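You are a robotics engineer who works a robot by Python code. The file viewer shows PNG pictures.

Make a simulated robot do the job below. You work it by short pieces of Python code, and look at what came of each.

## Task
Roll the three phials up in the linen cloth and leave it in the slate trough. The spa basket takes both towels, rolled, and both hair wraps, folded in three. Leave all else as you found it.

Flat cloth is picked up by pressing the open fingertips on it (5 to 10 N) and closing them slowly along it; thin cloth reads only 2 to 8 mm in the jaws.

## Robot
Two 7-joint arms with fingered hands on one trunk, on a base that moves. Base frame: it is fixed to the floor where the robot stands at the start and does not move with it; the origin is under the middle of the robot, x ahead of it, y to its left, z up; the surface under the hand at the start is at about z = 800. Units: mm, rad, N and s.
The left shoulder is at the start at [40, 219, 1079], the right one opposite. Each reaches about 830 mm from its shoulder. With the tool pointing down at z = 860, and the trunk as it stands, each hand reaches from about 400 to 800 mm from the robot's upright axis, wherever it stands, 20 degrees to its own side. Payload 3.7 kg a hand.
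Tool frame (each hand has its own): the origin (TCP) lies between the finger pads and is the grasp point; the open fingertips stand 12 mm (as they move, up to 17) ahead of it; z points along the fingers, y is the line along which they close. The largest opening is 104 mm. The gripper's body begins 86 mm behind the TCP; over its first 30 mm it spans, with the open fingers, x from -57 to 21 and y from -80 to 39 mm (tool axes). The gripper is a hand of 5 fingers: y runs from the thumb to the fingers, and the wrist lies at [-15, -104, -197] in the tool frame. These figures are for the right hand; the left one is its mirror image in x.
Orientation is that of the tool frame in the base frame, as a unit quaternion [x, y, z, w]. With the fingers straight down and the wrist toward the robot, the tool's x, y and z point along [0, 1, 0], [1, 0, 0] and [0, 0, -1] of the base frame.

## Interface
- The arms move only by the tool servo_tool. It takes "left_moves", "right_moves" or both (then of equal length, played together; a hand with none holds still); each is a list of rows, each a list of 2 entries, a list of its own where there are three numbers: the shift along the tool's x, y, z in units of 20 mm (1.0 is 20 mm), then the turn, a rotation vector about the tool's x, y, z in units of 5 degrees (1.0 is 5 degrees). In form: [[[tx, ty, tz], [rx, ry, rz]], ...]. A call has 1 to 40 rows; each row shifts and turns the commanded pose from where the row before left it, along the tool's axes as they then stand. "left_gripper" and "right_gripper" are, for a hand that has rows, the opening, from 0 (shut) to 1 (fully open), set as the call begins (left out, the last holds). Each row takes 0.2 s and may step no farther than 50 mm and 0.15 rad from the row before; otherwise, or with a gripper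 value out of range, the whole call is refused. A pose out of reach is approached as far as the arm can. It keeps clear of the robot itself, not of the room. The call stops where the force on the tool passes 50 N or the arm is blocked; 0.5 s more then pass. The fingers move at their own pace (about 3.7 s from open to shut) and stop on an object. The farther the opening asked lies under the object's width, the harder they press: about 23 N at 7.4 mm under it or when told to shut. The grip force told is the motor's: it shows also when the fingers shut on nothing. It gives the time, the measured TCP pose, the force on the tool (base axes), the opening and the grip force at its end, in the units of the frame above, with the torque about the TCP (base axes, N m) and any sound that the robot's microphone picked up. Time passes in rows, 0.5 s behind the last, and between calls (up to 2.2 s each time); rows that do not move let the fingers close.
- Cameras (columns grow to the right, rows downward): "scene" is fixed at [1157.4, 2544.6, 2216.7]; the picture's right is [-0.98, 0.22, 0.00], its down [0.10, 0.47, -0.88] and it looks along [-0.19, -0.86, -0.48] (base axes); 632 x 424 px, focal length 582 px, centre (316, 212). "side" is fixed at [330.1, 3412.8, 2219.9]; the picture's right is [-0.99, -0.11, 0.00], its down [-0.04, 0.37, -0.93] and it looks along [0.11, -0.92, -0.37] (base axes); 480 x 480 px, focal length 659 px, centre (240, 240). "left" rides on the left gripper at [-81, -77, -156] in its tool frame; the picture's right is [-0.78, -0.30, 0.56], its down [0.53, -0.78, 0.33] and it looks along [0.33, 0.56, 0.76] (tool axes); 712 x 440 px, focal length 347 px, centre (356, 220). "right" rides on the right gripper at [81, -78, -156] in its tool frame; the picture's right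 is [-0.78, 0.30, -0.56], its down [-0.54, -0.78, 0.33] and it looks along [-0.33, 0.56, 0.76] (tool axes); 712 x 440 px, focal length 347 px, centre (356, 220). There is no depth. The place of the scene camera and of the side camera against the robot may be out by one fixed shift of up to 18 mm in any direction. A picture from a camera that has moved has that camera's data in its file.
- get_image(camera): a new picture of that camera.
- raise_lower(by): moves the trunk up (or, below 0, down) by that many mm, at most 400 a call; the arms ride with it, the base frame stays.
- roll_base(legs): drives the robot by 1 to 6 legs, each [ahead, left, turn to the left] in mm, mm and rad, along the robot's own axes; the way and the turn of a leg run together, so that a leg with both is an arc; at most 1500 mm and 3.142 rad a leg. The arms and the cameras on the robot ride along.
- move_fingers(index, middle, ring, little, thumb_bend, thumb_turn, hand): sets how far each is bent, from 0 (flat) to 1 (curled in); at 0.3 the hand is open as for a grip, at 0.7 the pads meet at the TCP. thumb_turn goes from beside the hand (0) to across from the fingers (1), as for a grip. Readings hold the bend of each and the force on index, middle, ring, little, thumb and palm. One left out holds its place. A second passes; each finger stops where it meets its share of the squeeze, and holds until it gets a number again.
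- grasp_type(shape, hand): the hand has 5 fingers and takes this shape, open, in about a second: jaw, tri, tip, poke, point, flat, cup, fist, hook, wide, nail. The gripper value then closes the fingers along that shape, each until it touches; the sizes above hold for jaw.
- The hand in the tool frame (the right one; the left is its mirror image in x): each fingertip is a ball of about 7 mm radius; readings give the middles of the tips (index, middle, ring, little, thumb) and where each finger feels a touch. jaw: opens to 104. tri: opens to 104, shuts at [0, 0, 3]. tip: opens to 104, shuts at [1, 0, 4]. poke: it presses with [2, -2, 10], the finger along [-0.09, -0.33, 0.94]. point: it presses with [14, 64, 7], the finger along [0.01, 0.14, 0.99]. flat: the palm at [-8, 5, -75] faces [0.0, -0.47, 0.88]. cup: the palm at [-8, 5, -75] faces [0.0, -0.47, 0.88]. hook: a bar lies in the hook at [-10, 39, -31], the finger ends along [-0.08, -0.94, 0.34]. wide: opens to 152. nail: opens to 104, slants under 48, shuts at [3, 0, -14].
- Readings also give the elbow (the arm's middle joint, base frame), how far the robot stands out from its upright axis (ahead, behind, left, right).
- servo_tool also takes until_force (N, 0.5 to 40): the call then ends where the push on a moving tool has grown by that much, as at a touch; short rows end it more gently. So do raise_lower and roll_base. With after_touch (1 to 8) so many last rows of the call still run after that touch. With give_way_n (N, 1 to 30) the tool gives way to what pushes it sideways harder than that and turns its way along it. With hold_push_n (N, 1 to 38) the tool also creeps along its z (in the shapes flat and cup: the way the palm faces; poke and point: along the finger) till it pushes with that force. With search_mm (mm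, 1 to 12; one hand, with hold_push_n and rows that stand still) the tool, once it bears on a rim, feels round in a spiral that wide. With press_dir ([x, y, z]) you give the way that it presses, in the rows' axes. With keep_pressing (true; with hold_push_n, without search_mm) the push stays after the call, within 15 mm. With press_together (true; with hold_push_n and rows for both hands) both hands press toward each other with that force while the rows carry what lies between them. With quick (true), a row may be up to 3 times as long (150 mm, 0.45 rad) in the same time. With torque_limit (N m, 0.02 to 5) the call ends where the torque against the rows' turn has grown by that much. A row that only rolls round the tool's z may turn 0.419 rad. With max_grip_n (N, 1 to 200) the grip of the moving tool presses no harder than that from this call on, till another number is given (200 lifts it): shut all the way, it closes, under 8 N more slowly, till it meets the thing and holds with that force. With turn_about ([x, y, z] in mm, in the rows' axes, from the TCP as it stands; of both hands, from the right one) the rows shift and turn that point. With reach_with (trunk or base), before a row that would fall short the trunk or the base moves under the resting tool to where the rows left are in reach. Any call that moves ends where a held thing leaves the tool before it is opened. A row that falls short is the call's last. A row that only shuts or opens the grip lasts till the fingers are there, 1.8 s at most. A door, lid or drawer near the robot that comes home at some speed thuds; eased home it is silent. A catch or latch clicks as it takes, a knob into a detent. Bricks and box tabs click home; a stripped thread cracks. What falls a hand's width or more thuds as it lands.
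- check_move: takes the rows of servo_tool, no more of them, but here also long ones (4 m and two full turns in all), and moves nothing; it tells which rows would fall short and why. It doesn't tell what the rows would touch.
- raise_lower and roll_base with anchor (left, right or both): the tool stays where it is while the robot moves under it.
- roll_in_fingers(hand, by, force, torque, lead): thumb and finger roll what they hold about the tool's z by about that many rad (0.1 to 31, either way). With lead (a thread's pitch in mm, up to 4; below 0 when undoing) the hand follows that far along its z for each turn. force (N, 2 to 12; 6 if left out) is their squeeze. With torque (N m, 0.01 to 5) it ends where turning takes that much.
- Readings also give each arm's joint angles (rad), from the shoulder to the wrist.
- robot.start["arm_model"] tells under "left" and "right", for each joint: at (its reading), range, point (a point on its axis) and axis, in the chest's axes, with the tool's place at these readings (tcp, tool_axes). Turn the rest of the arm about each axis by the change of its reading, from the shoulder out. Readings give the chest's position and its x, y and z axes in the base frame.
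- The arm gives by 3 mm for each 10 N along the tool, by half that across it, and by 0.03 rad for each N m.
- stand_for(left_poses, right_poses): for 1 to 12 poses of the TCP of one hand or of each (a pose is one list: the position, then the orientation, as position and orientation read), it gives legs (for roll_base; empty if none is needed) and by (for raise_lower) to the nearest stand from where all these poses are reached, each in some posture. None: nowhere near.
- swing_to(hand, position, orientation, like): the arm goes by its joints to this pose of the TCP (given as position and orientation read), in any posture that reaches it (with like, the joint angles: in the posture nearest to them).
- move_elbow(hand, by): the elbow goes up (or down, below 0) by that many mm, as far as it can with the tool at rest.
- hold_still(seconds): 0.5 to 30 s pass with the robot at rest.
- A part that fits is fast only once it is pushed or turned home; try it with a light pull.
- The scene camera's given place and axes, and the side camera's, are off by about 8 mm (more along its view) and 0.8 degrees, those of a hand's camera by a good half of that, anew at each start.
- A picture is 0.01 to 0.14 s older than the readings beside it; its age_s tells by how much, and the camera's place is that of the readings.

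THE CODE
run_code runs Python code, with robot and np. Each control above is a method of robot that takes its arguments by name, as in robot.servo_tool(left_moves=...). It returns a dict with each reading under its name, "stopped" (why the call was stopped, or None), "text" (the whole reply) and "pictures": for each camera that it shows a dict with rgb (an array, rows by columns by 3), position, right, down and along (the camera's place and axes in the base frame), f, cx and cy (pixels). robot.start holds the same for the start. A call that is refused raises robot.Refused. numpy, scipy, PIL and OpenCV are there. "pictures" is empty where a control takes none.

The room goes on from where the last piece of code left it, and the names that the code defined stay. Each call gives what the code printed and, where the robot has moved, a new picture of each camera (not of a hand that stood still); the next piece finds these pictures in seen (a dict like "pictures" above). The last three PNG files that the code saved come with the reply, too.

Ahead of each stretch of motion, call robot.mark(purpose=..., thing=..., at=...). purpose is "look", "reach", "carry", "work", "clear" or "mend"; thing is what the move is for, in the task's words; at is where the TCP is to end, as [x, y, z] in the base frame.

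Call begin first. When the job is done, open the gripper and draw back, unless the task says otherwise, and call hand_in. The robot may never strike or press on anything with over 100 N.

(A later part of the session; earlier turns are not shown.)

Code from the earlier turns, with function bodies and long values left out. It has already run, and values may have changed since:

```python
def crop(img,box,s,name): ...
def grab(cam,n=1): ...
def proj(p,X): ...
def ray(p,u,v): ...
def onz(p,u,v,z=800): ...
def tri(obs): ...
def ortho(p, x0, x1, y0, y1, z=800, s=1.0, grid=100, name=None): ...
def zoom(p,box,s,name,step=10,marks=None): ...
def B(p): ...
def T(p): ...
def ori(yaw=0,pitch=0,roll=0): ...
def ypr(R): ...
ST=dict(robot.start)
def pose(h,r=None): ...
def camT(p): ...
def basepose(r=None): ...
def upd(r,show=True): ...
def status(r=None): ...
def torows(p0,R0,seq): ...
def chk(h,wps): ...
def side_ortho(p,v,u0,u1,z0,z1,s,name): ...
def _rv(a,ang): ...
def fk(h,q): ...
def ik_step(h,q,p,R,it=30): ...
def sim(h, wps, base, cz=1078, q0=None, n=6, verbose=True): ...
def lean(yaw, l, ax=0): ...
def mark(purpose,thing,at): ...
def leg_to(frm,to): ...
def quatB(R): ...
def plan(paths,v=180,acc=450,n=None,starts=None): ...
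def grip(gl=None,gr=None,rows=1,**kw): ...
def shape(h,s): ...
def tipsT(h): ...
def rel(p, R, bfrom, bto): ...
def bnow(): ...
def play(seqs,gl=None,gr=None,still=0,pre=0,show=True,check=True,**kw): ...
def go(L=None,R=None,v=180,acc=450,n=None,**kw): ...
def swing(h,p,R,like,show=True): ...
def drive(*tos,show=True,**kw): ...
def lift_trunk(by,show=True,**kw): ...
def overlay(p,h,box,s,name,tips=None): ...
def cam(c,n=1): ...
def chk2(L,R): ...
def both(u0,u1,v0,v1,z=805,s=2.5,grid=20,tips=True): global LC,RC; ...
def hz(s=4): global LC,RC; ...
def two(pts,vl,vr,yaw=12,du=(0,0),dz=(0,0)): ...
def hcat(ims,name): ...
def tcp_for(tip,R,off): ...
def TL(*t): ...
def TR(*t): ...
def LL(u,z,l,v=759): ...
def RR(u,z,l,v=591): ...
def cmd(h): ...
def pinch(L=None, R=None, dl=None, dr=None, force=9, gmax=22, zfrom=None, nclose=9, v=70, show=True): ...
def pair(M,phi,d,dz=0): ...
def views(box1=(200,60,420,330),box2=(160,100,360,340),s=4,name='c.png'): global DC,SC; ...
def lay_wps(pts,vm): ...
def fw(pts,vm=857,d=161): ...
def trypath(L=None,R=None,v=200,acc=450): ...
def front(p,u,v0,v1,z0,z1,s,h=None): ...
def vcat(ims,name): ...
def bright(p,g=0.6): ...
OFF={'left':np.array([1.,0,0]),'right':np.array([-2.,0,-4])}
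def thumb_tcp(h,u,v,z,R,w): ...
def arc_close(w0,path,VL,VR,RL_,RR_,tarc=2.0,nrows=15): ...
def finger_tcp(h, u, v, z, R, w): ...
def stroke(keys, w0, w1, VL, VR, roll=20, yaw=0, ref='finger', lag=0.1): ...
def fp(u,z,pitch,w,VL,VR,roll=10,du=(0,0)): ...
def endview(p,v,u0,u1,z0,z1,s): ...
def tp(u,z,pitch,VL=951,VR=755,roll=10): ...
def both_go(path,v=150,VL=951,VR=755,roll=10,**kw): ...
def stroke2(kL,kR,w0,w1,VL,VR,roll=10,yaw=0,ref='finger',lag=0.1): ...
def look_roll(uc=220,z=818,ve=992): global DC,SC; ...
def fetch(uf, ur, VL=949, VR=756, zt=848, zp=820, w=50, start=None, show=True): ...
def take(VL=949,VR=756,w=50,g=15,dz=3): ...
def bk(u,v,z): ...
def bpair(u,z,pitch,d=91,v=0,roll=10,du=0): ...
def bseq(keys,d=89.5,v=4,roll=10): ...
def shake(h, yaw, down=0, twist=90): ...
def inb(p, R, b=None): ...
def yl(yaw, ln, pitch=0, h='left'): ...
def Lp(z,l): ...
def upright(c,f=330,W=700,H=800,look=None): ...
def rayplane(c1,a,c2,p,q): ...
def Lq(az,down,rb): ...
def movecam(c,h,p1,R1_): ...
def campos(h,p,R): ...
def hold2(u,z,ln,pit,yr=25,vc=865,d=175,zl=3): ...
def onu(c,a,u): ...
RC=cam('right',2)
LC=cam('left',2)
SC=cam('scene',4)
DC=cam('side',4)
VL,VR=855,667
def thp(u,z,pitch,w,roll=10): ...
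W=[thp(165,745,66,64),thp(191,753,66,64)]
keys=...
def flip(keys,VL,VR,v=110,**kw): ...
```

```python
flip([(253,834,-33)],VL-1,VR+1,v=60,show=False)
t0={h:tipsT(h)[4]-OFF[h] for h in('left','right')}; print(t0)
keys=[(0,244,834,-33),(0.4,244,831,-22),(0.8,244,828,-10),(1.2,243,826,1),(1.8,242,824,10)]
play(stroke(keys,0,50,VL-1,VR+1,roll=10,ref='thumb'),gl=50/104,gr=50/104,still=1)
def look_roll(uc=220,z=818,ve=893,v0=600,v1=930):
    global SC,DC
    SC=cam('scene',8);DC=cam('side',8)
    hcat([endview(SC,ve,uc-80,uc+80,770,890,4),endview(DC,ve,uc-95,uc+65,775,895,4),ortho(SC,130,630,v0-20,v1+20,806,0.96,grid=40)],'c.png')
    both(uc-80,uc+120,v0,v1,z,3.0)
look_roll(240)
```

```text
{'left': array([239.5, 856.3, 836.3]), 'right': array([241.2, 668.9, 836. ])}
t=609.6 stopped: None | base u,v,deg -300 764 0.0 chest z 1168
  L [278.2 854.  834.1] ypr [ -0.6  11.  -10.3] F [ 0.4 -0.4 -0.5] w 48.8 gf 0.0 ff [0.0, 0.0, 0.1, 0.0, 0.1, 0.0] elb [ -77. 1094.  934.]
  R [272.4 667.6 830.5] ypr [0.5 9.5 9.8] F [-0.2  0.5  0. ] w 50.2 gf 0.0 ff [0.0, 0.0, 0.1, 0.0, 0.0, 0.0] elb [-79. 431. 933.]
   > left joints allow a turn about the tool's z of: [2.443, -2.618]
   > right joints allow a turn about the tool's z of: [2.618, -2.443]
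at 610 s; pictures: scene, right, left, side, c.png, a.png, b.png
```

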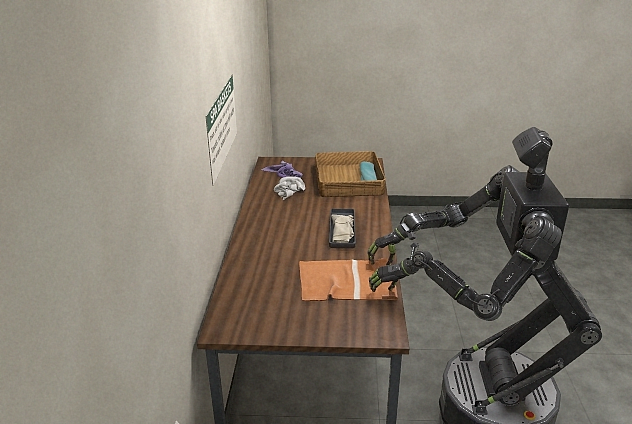

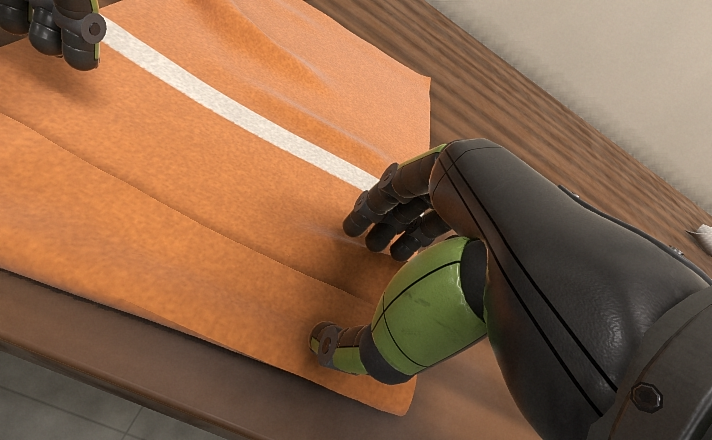

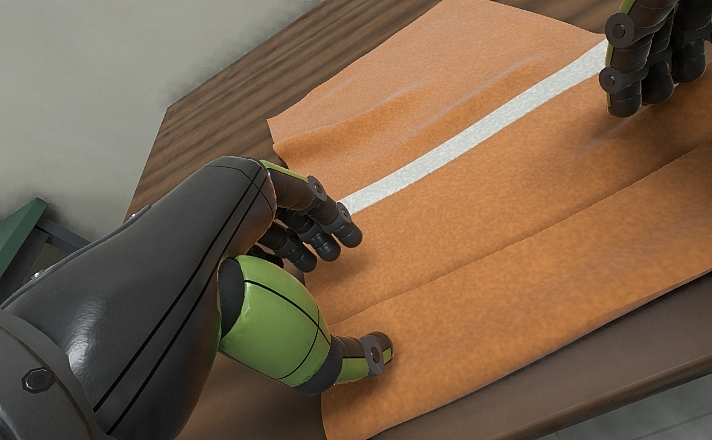

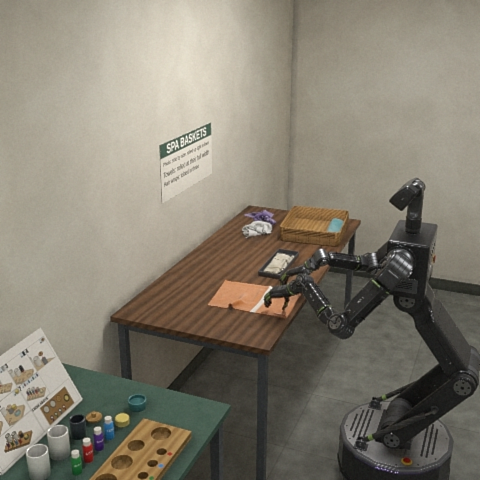

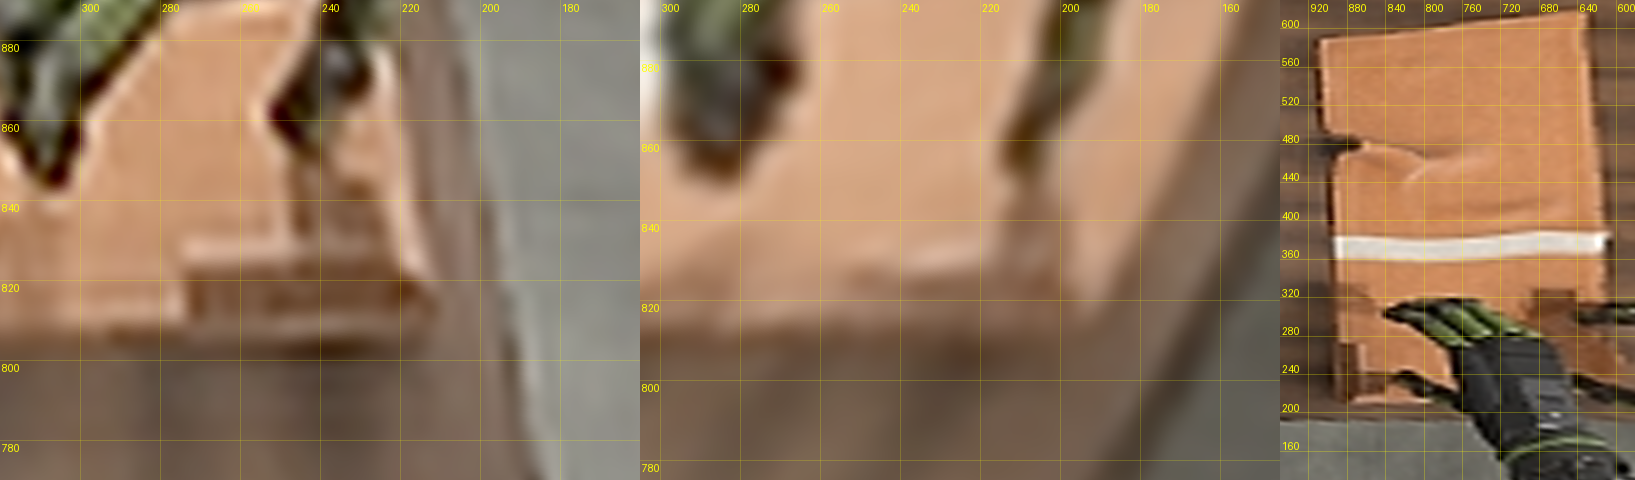

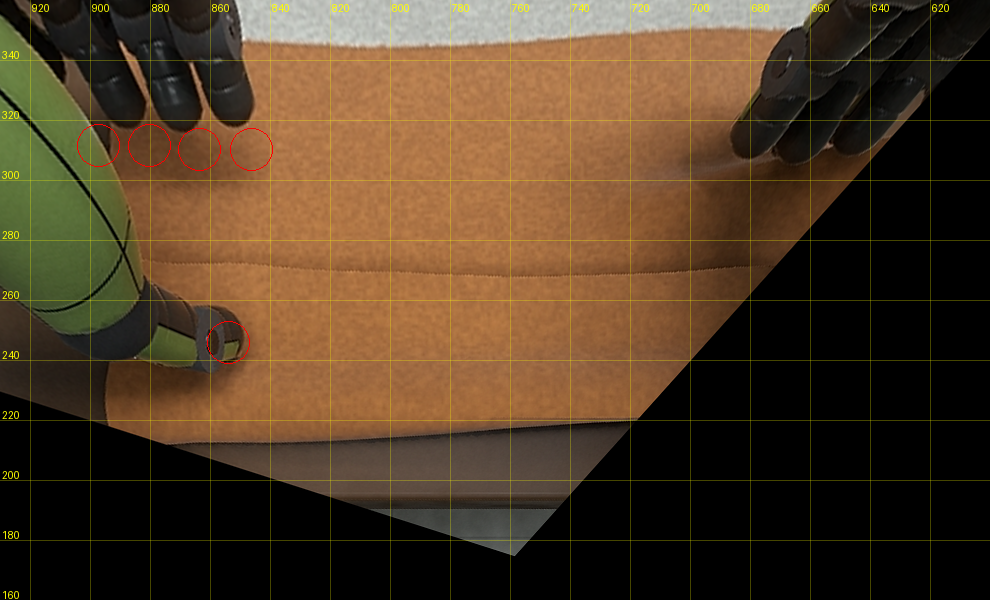

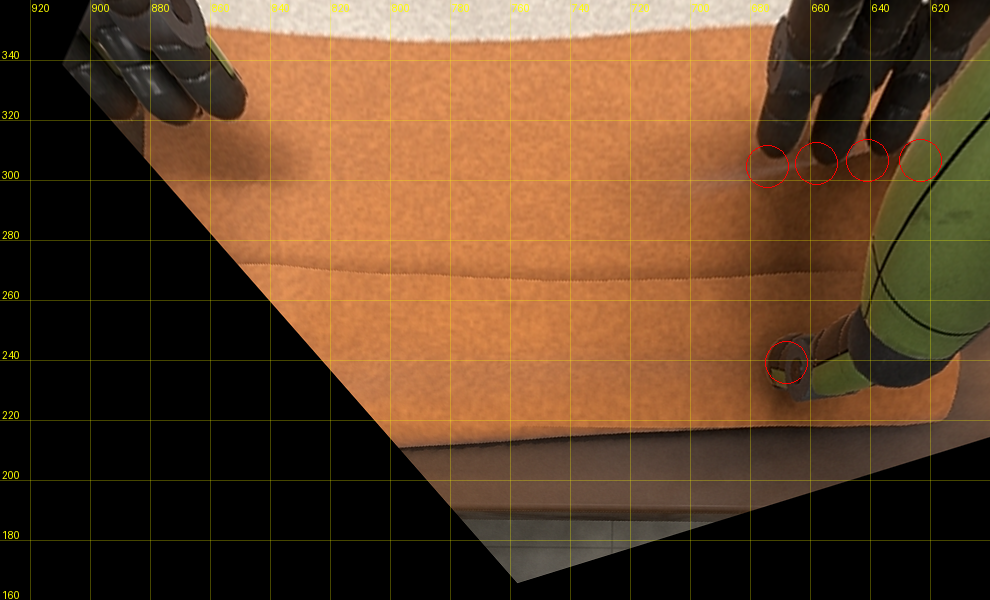

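```python
VL,VR=851,664
def dragback(uL,uR,z,ue=204,w=50,zup=24,f0=None):
    K={}
    for h,u in(('left',uL),('right',uR)):
        f=tipsT(h)[1]-OFF[h]; p0=ypr(pose(h)[1])[1]; d=u-ue; T_=max(0.8,round(d/45/0.2)*0.2)
        K[h]=[(0,f[0],f[2],p0),(0.3,f[0]-0.17*(f[0]-u),max(f[2]+6,z+zup),6),(0.7,u+0.22*(f[0]-u),z+zup-2,2),(1.0,u+2,z+10,2),(1.2,u,z+1,3)]
        K[h+'d']=d
    T_=max(1.0,round(max(K['leftd'],K['rightd'])/48/0.2)*0.2)
    for h,u in(('left',uL),('right',uR)):
        for s,e in((.25,.2),(.5,.5),(.78,.84),(1,1)):
            uu=u-K[h+'d']*e; K[h].append((1.2+T_*s,uu,z,float(np.interp(uu,[ue,ue+10,ue+30,ue+45],[50,38,13,3]))))
    sq=stroke2(K['left'],K['right'],w,w,VL,VR)
    return sq
sq=dragback(246,252,813.5)
for p,R in sq['right']: print((p+R@[0,-32.5,3]).round(),(p+R@[-11,32,4]).round())
mark('work','orange towel',(183,758,795))
play(sq)
look_roll(210,812)
```

```text
[236. 665. 830.] [300. 654. 836.]
[225. 665. 834.] [289. 654. 836.]
[205. 665. 834.] [270. 654. 834.]
[194. 665. 830.] [259. 654. 830.]
[188. 665. 821.] [253. 654. 820.]
[186. 665. 811.] [251. 654. 812.]
[179. 665. 807.] [244. 654. 811.]
[170. 665. 797.] [233. 654. 810.]
[162. 665. 783.] [221. 654. 810.]
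[160. 665. 770.] [210. 654. 810.]
[159. 665. 763.] [203. 654. 810.]
Traceback (most recent call last):
  File "code180", line 18, in <module>
    play(sq)
    ~~~~^^^^
  File "code15", line 22, in play
    r=upd(robot.servo_tool(**args,**kw),show)
          ~~~~~~~~~~~~~~~~^^^^^^^^^^^^^
Refused: row 8 steps farther than a row can; nothing moved
at 610 s; pictures: scene, side
```

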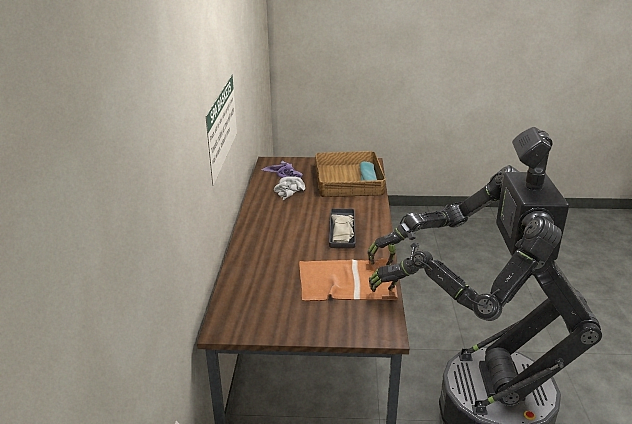

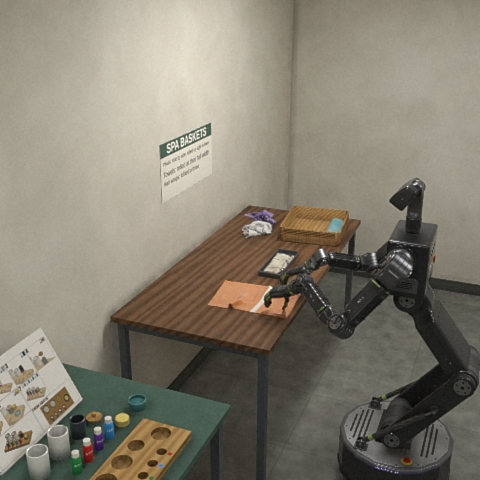

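```python
def dragback(uL,uR,z,ue=204,w=50,zup=24,zR=None):
    K={}; dm=max(uL,uR)-ue; T1=max(0,round((dm-45)/70/0.2)*0.2)
    for h,u,z in(('left',uL,z),('right',uR,zR or z)):
        f=tipsT(h)[1]-OFF[h]; p0=ypr(pose(h)[1])[1]; d=u-ue
        K[h]=[(0,f[0],f[2],p0),(0.3,f[0]-0.17*(f[0]-u),max(f[2]+6,z+zup),max(6,p0-8)),(0.7,u+0.22*(f[0]-u),z+zup-2,2),(1.0,u+2,z+10,2),(1.2,u,z+1,3)]
        d2=d if T1==0 else d*45/dm
        if T1>0: K[h].append((1.2+T1,ue+d2,z,4))
        for s,e,p in((.25,.2,12),(.5,.52,26),(.75,.84,40),(1,1,50)):
            K[h].append((1.2+T1+1.6*s,ue+d2*(1-e),z,p))
    return stroke2(K['left'],K['right'],w,w,VL,VR)
sq=dragback(246,252,813.5)
print([((p+R@[0,-32.5,3]).round()[[0,2]].tolist()) for p,R in sq['right']])
play(sq)
look_roll(210,812)
```

```text
[[236.0, 830.0], [225.0, 834.0], [205.0, 834.0], [194.0, 830.0], [188.0, 821.0], [186.0, 811.0], [183.0, 806.0], [178.0, 800.0], [172.0, 793.0], [167.0, 785.0], [162.0, 778.0], [159.0, 771.0], [159.0, 767.0], [159.0, 763.0]]
t=613.6 stopped: None | base u,v,deg -300 764 0.0 chest z 1168
  L [184.6 852.2 791.2] ypr [ -0.2  50.7 -10.5] F [ 0.3 -0.4  0.2] w 48.8 gf 0.1 ff [0.1, 0.0, 0.1, 0.1, 0.0, 0.0] elb [-266. 1074.  864.]
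  R [177.8 663.3 790.4] ypr [ 0.9 49.8  9.5] F [-0.3  0.   1.6] w 49.8 gf 0.0 ff [0.1, 0.0, 0.1, 0.2, 0.0, 0.0] elb [-278.  449.  866.]
   > left joints allow a turn about the tool's z of: [2.269, -0.873]
   > right joints allow a turn about the tool's z of: [1.047, -2.269]
at 614 s; pictures: scene, right, left, side, c.png, a.png, b.png
```

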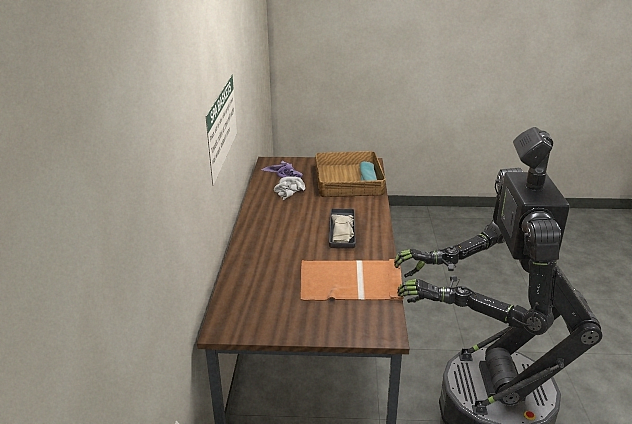

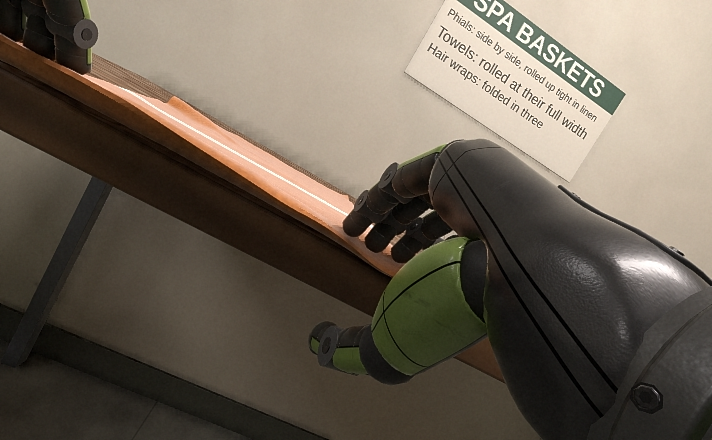

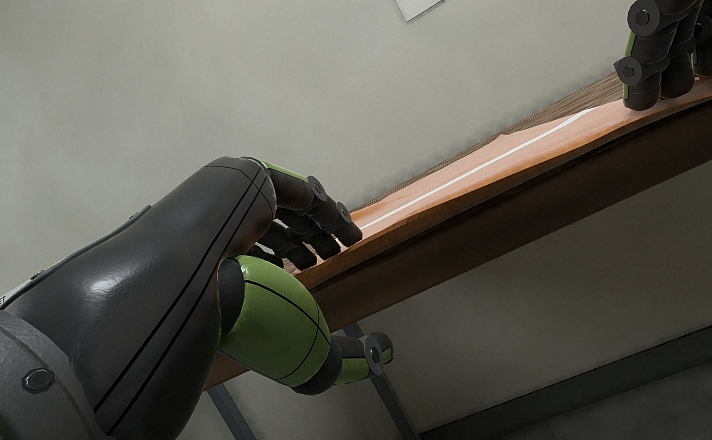

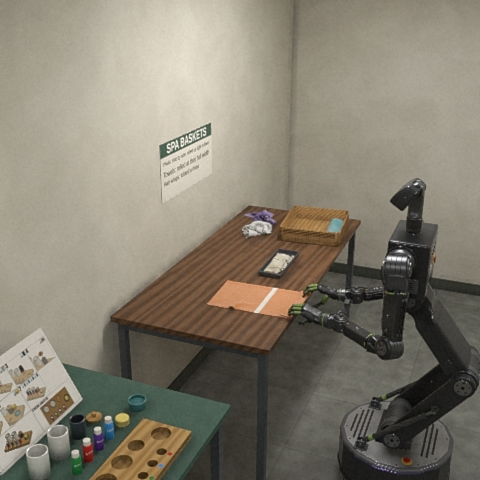

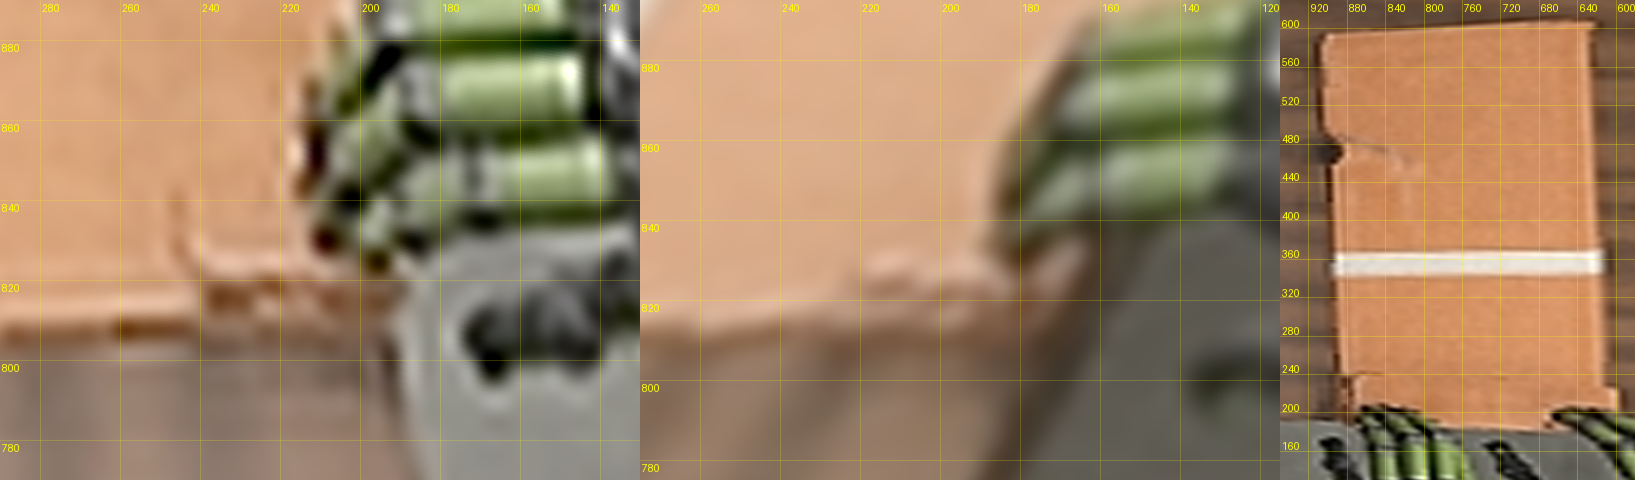

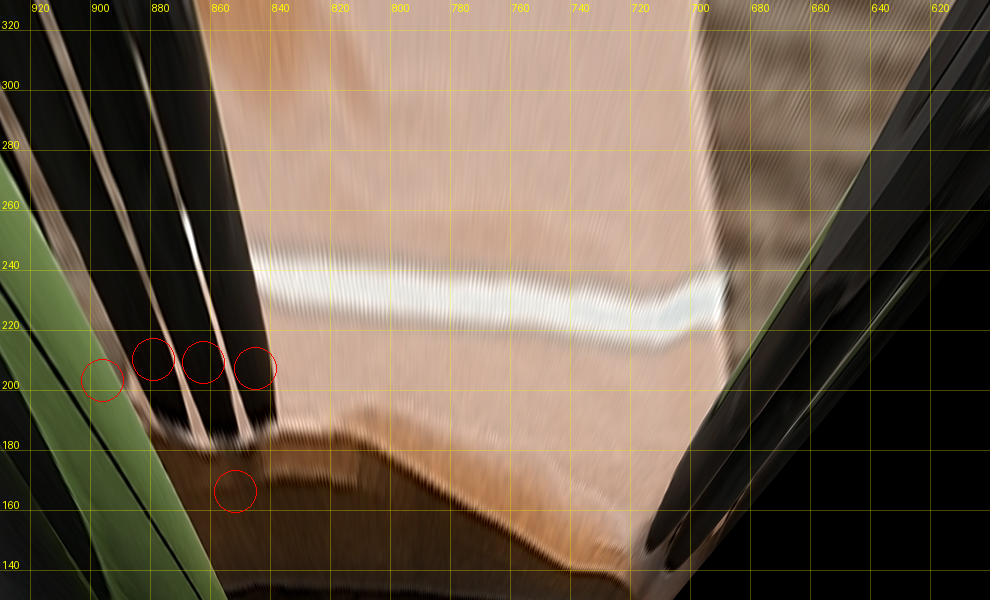

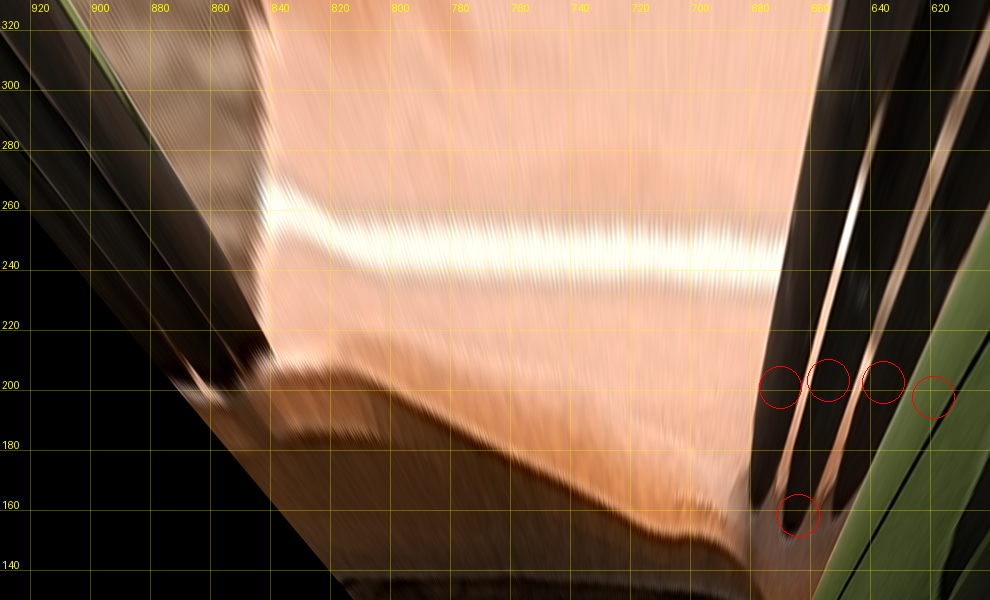

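```python
kL=[(0,204,813.5,50),(0.3,213,821,50),(0.6,222,812,50),(0.8,222,809.5,50),(1.4,202,809.5,50)]
kR=[(0,204,813.5,50),(0.3,209,821,50),(0.6,214,813,50),(0.8,214,811,50),(1.4,203,811,50)]
play(stroke2(kL,kR,50,50,VL,VR))
look_roll(210,812); hz(3.2)
hcat([endview(SC,893,130,290,770,890,4),ortho(SC,130,430,580,950,810,1.6,grid=40)],'c.png')
```

```text
t=615.5 stopped: None | base u,v,deg -300 764 0.0 chest z 1168
  L [182.2 850.3 788.8] ypr [ -0.2  50.7 -10.5] F [ 0.8 -0.3  0.4] w 50.2 gf 0.0 ff [0.1, 0.0, 0.0, 0.0, 0.0, 0.1] elb [-269. 1071.  864.]
  R [177.1 664.3 788.7] ypr [ 0.9 50.   9.4] F [0.9 0.4 3.5] w 51.2 gf 0.1 ff [0.0, 0.0, 0.0, 0.1, 0.1, 0.0] elb [-280.  453.  865.]
   > left joints allow a turn about the tool's z of: [2.269, -0.873]
   > right joints allow a turn about the tool's z of: [1.047, -2.269]
at 616 s; pictures: scene, side, a.png, b.png, c.png
```

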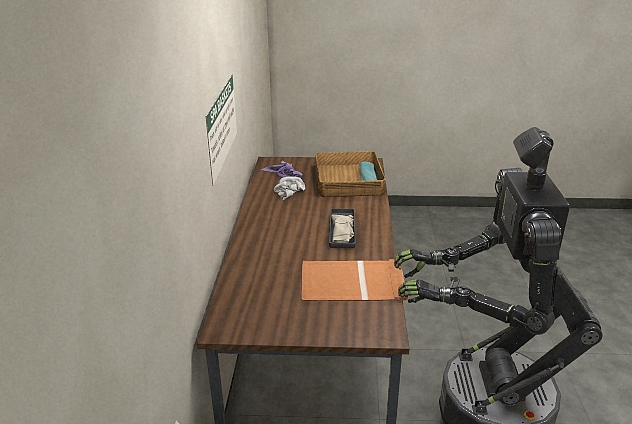

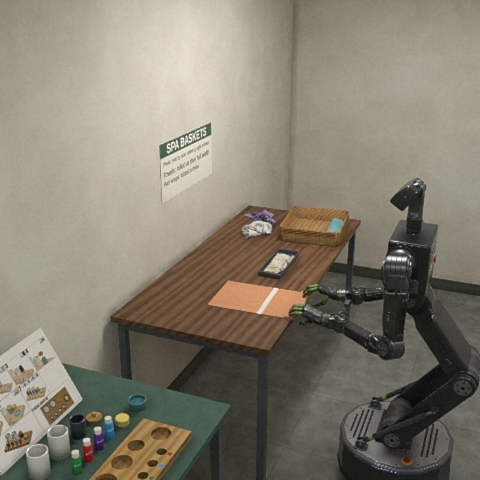

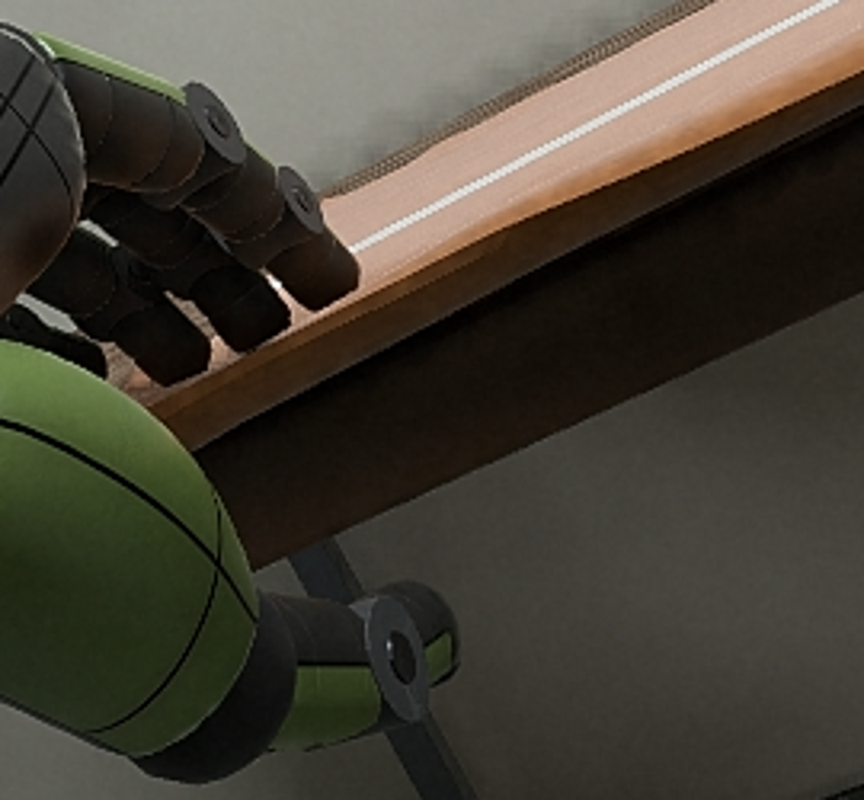

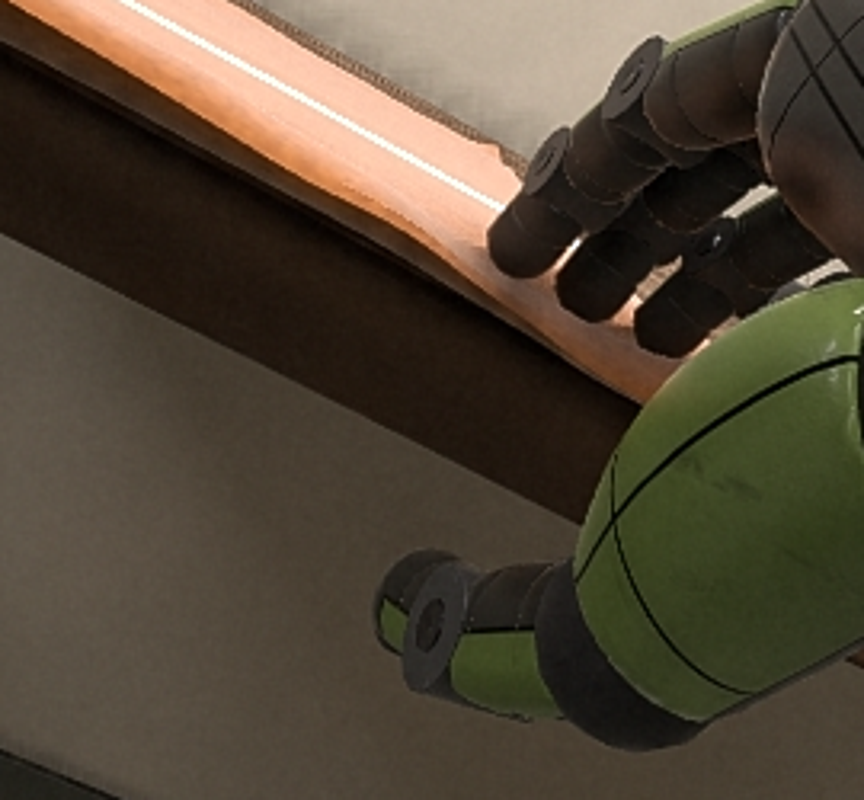

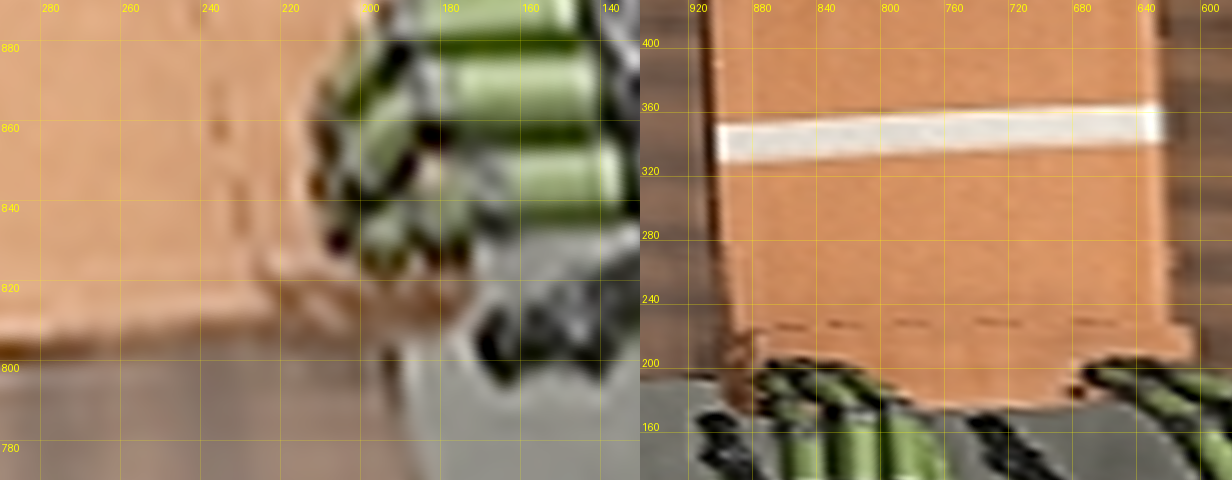

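```python
mark('reach','orange towel',(190,758,820))
take(VL,VR,50,12,dz=1)
print(ST['left_fingertips'],ST['right_fingertips'])
look_roll(210,812); hz(3.2)
hcat([endview(SC,893,130,290,770,890,4),ortho(SC,130,430,580,950,810,1.6,grid=40)],'c.png')
```

```text
t=618.2 stopped: None | base u,v,deg -300 764 0.0 chest z 1168
  L [193.  851.6 821.2] ypr [  0.1  63.2 -10.8] F [ 0.5 -0.7 -0.2] w 0.0 gf 12.0 ff [0.0, 0.0, 0.1, 0.1, 0.0, 0.0] elb [-250. 1084.  868.]
  R [187.  663.7 817.1] ypr [ 1.1 61.6  9.3] F [-0.   0.4  0.3] w 0.0 gf 11.7 ff [0.1, 0.1, 0.0, 0.0, 0.0, 0.1] elb [-265.  442.  868.]
   > left joints allow a turn about the tool's z of: [5.236, -1.047]
   > right joints allow a turn about the tool's z of: [1.047, -5.236]
[[-8.0, 3.4, 5.1], [10.8, 4.1, 3.9], [27.1, 0.0, -0.2], [42.9, 2.4, -11.3], [-2.2, -11.2, 3.2]] [[7.1, 4.9, 4.8], [-11.9, 3.0, 5.9], [-27.7, -0.1, -0.1], [-42.6, 0.6, -12.3], [0.1, -11.0, 3.6]]
at 618 s; pictures: scene, right, left, side, a.png, b.png, c.png
```

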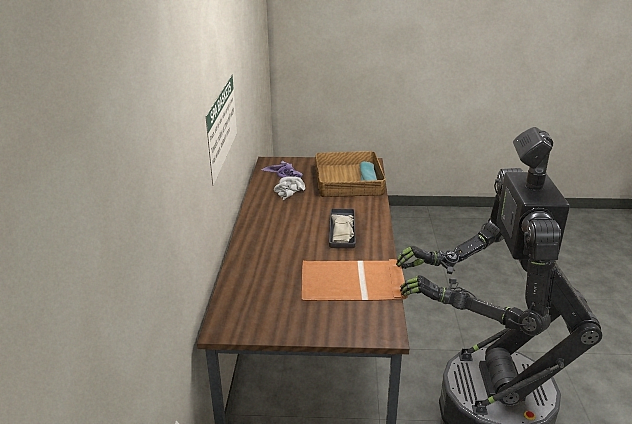

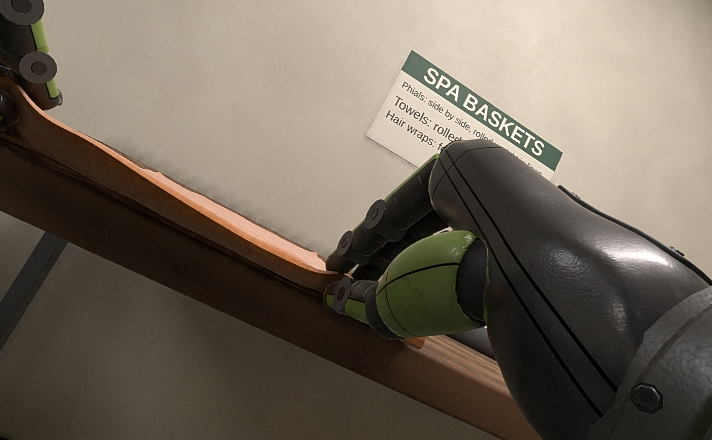

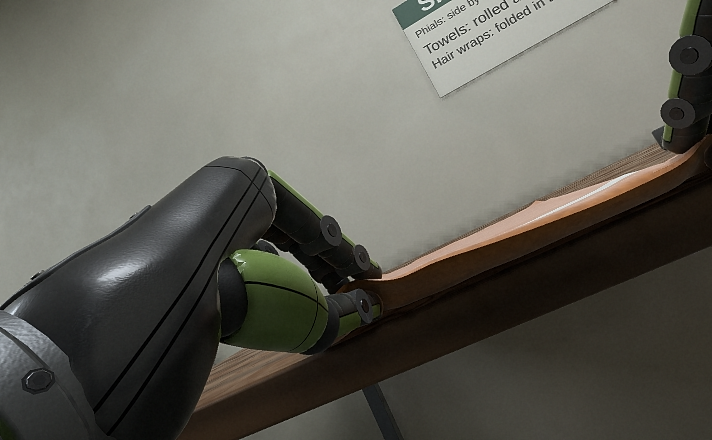

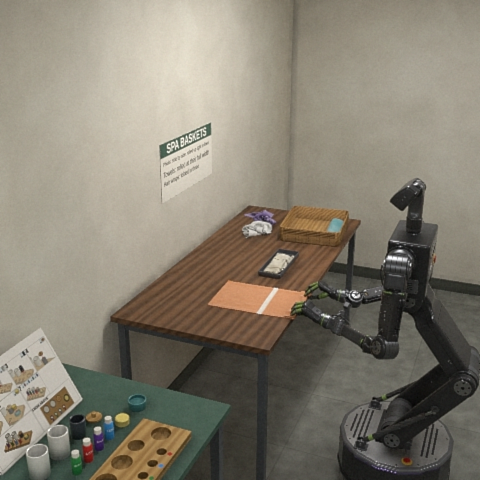

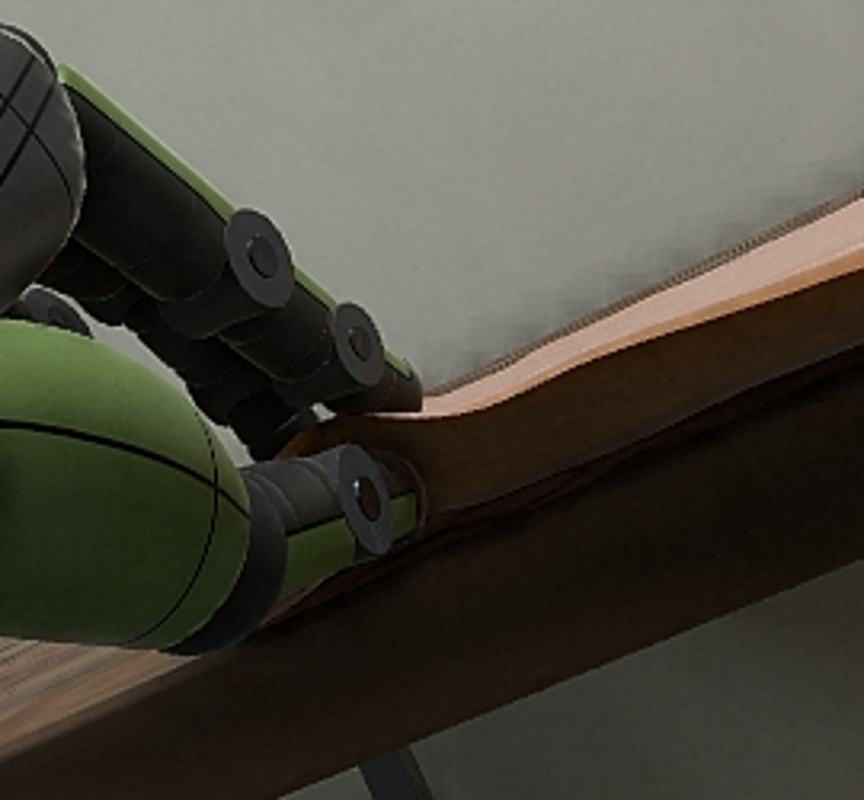

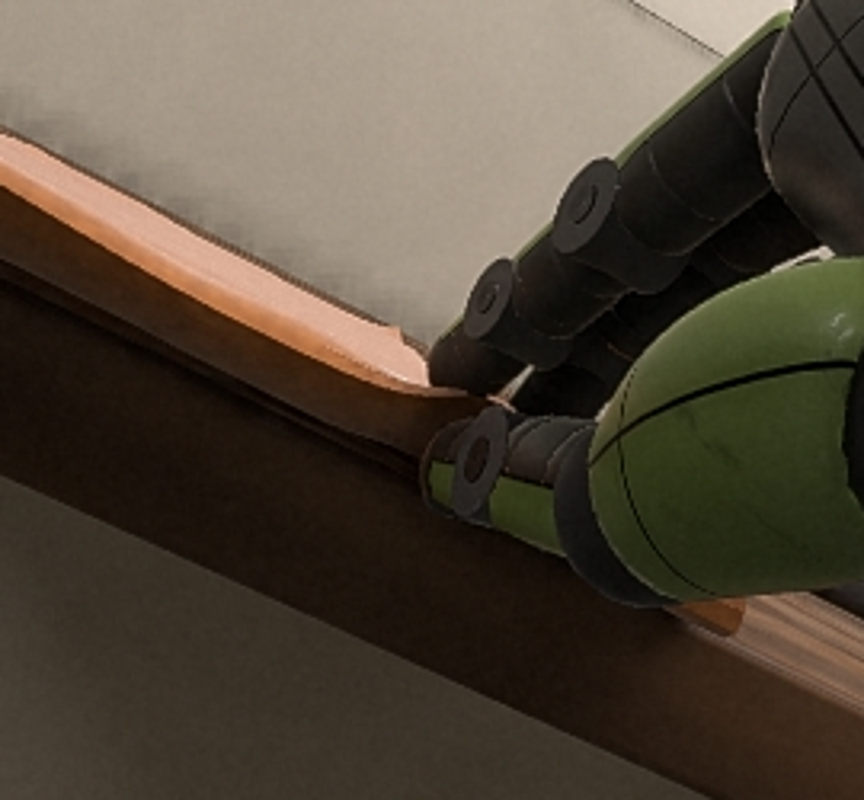

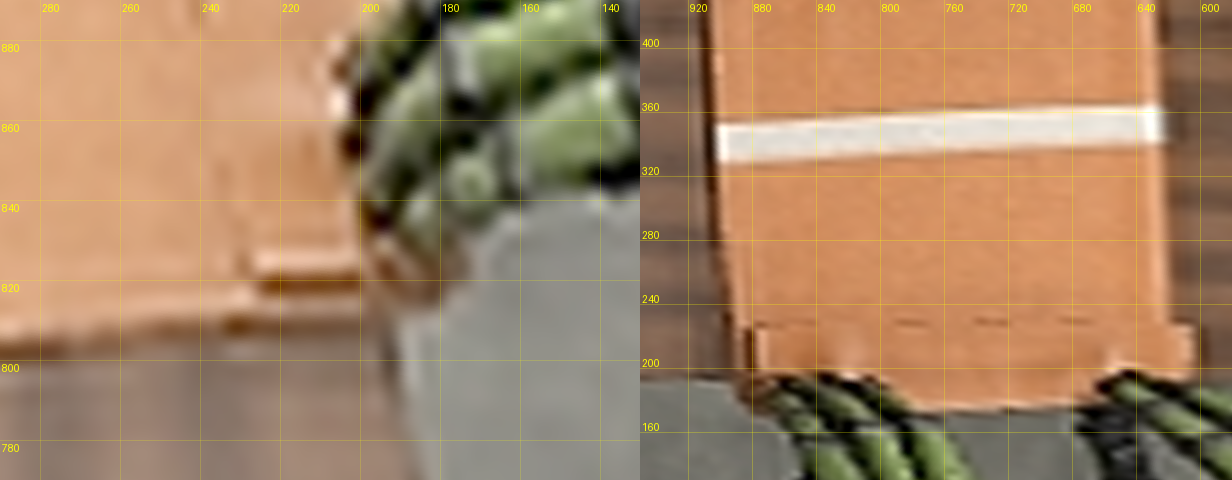

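```python
def flip2(keys,VL,VR,dv=0,dR=0,dL=0,v=150,**kw):
    n=len(keys); L=[];R=[]
    for i,(u,z,p) in enumerate(keys):
        s=(i+1)/n
        L.append(tp(u+dL*s,z,p,VL+dv*s,VR)[0]); R.append(tp(u+dR*s,z,p,VL,VR+dv*s)[1])
    return go(L=L,R=R,v=v,acc=350,**kw)
mark('work','orange towel',(246,762,836))
flip2([(167,823,58),(177,840,34),(204,851,2),(231,845,-23),(245,837,-33)],VL,VR+1,dv=4,dR=4)
print(ST['left_fingertips'],ST['right_fingertips'])
look_roll(230,820)
```

```text
t=623.2 stopped: None | base u,v,deg -300 764 0.0 chest z 1169
  L [249.  854.2 837.1] ypr [ -1.  -31.7 -10.4] F [ 0.5 -1.  -0.2] w 0.0 gf 11.9 ff [0.0, 0.1, 0.1, 0.0, 0.1, 0.0] elb [   3. 1034.  997.]
  R [248.5 670.3 832.8] ypr [  0.4 -33.2   9.9] F [-0.2  0.8  0.2] w 0.0 gf 12.2 ff [0.0, 0.1, 0.1, 0.0, 0.0, 0.0] elb [  4. 495. 999.]
   > left joints allow a turn about the tool's z of: [1.222, -1.047]
   > right joints allow a turn about the tool's z of: [1.047, -1.047]
[[-7.1, 1.5, 3.9], [11.8, 3.0, 3.5], [27.1, 0.0, -0.2], [42.9, 2.4, -11.3], [0.1, -12.0, 4.1]] [[6.8, 3.8, 5.0], [-10.8, 3.1, 4.9], [-27.7, -0.1, -0.1], [-42.6, 0.6, -12.3], [-0.2, -9.8, 3.1]]
at 623 s; pictures: scene, right, left, side, c.png, a.png, b.png
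```

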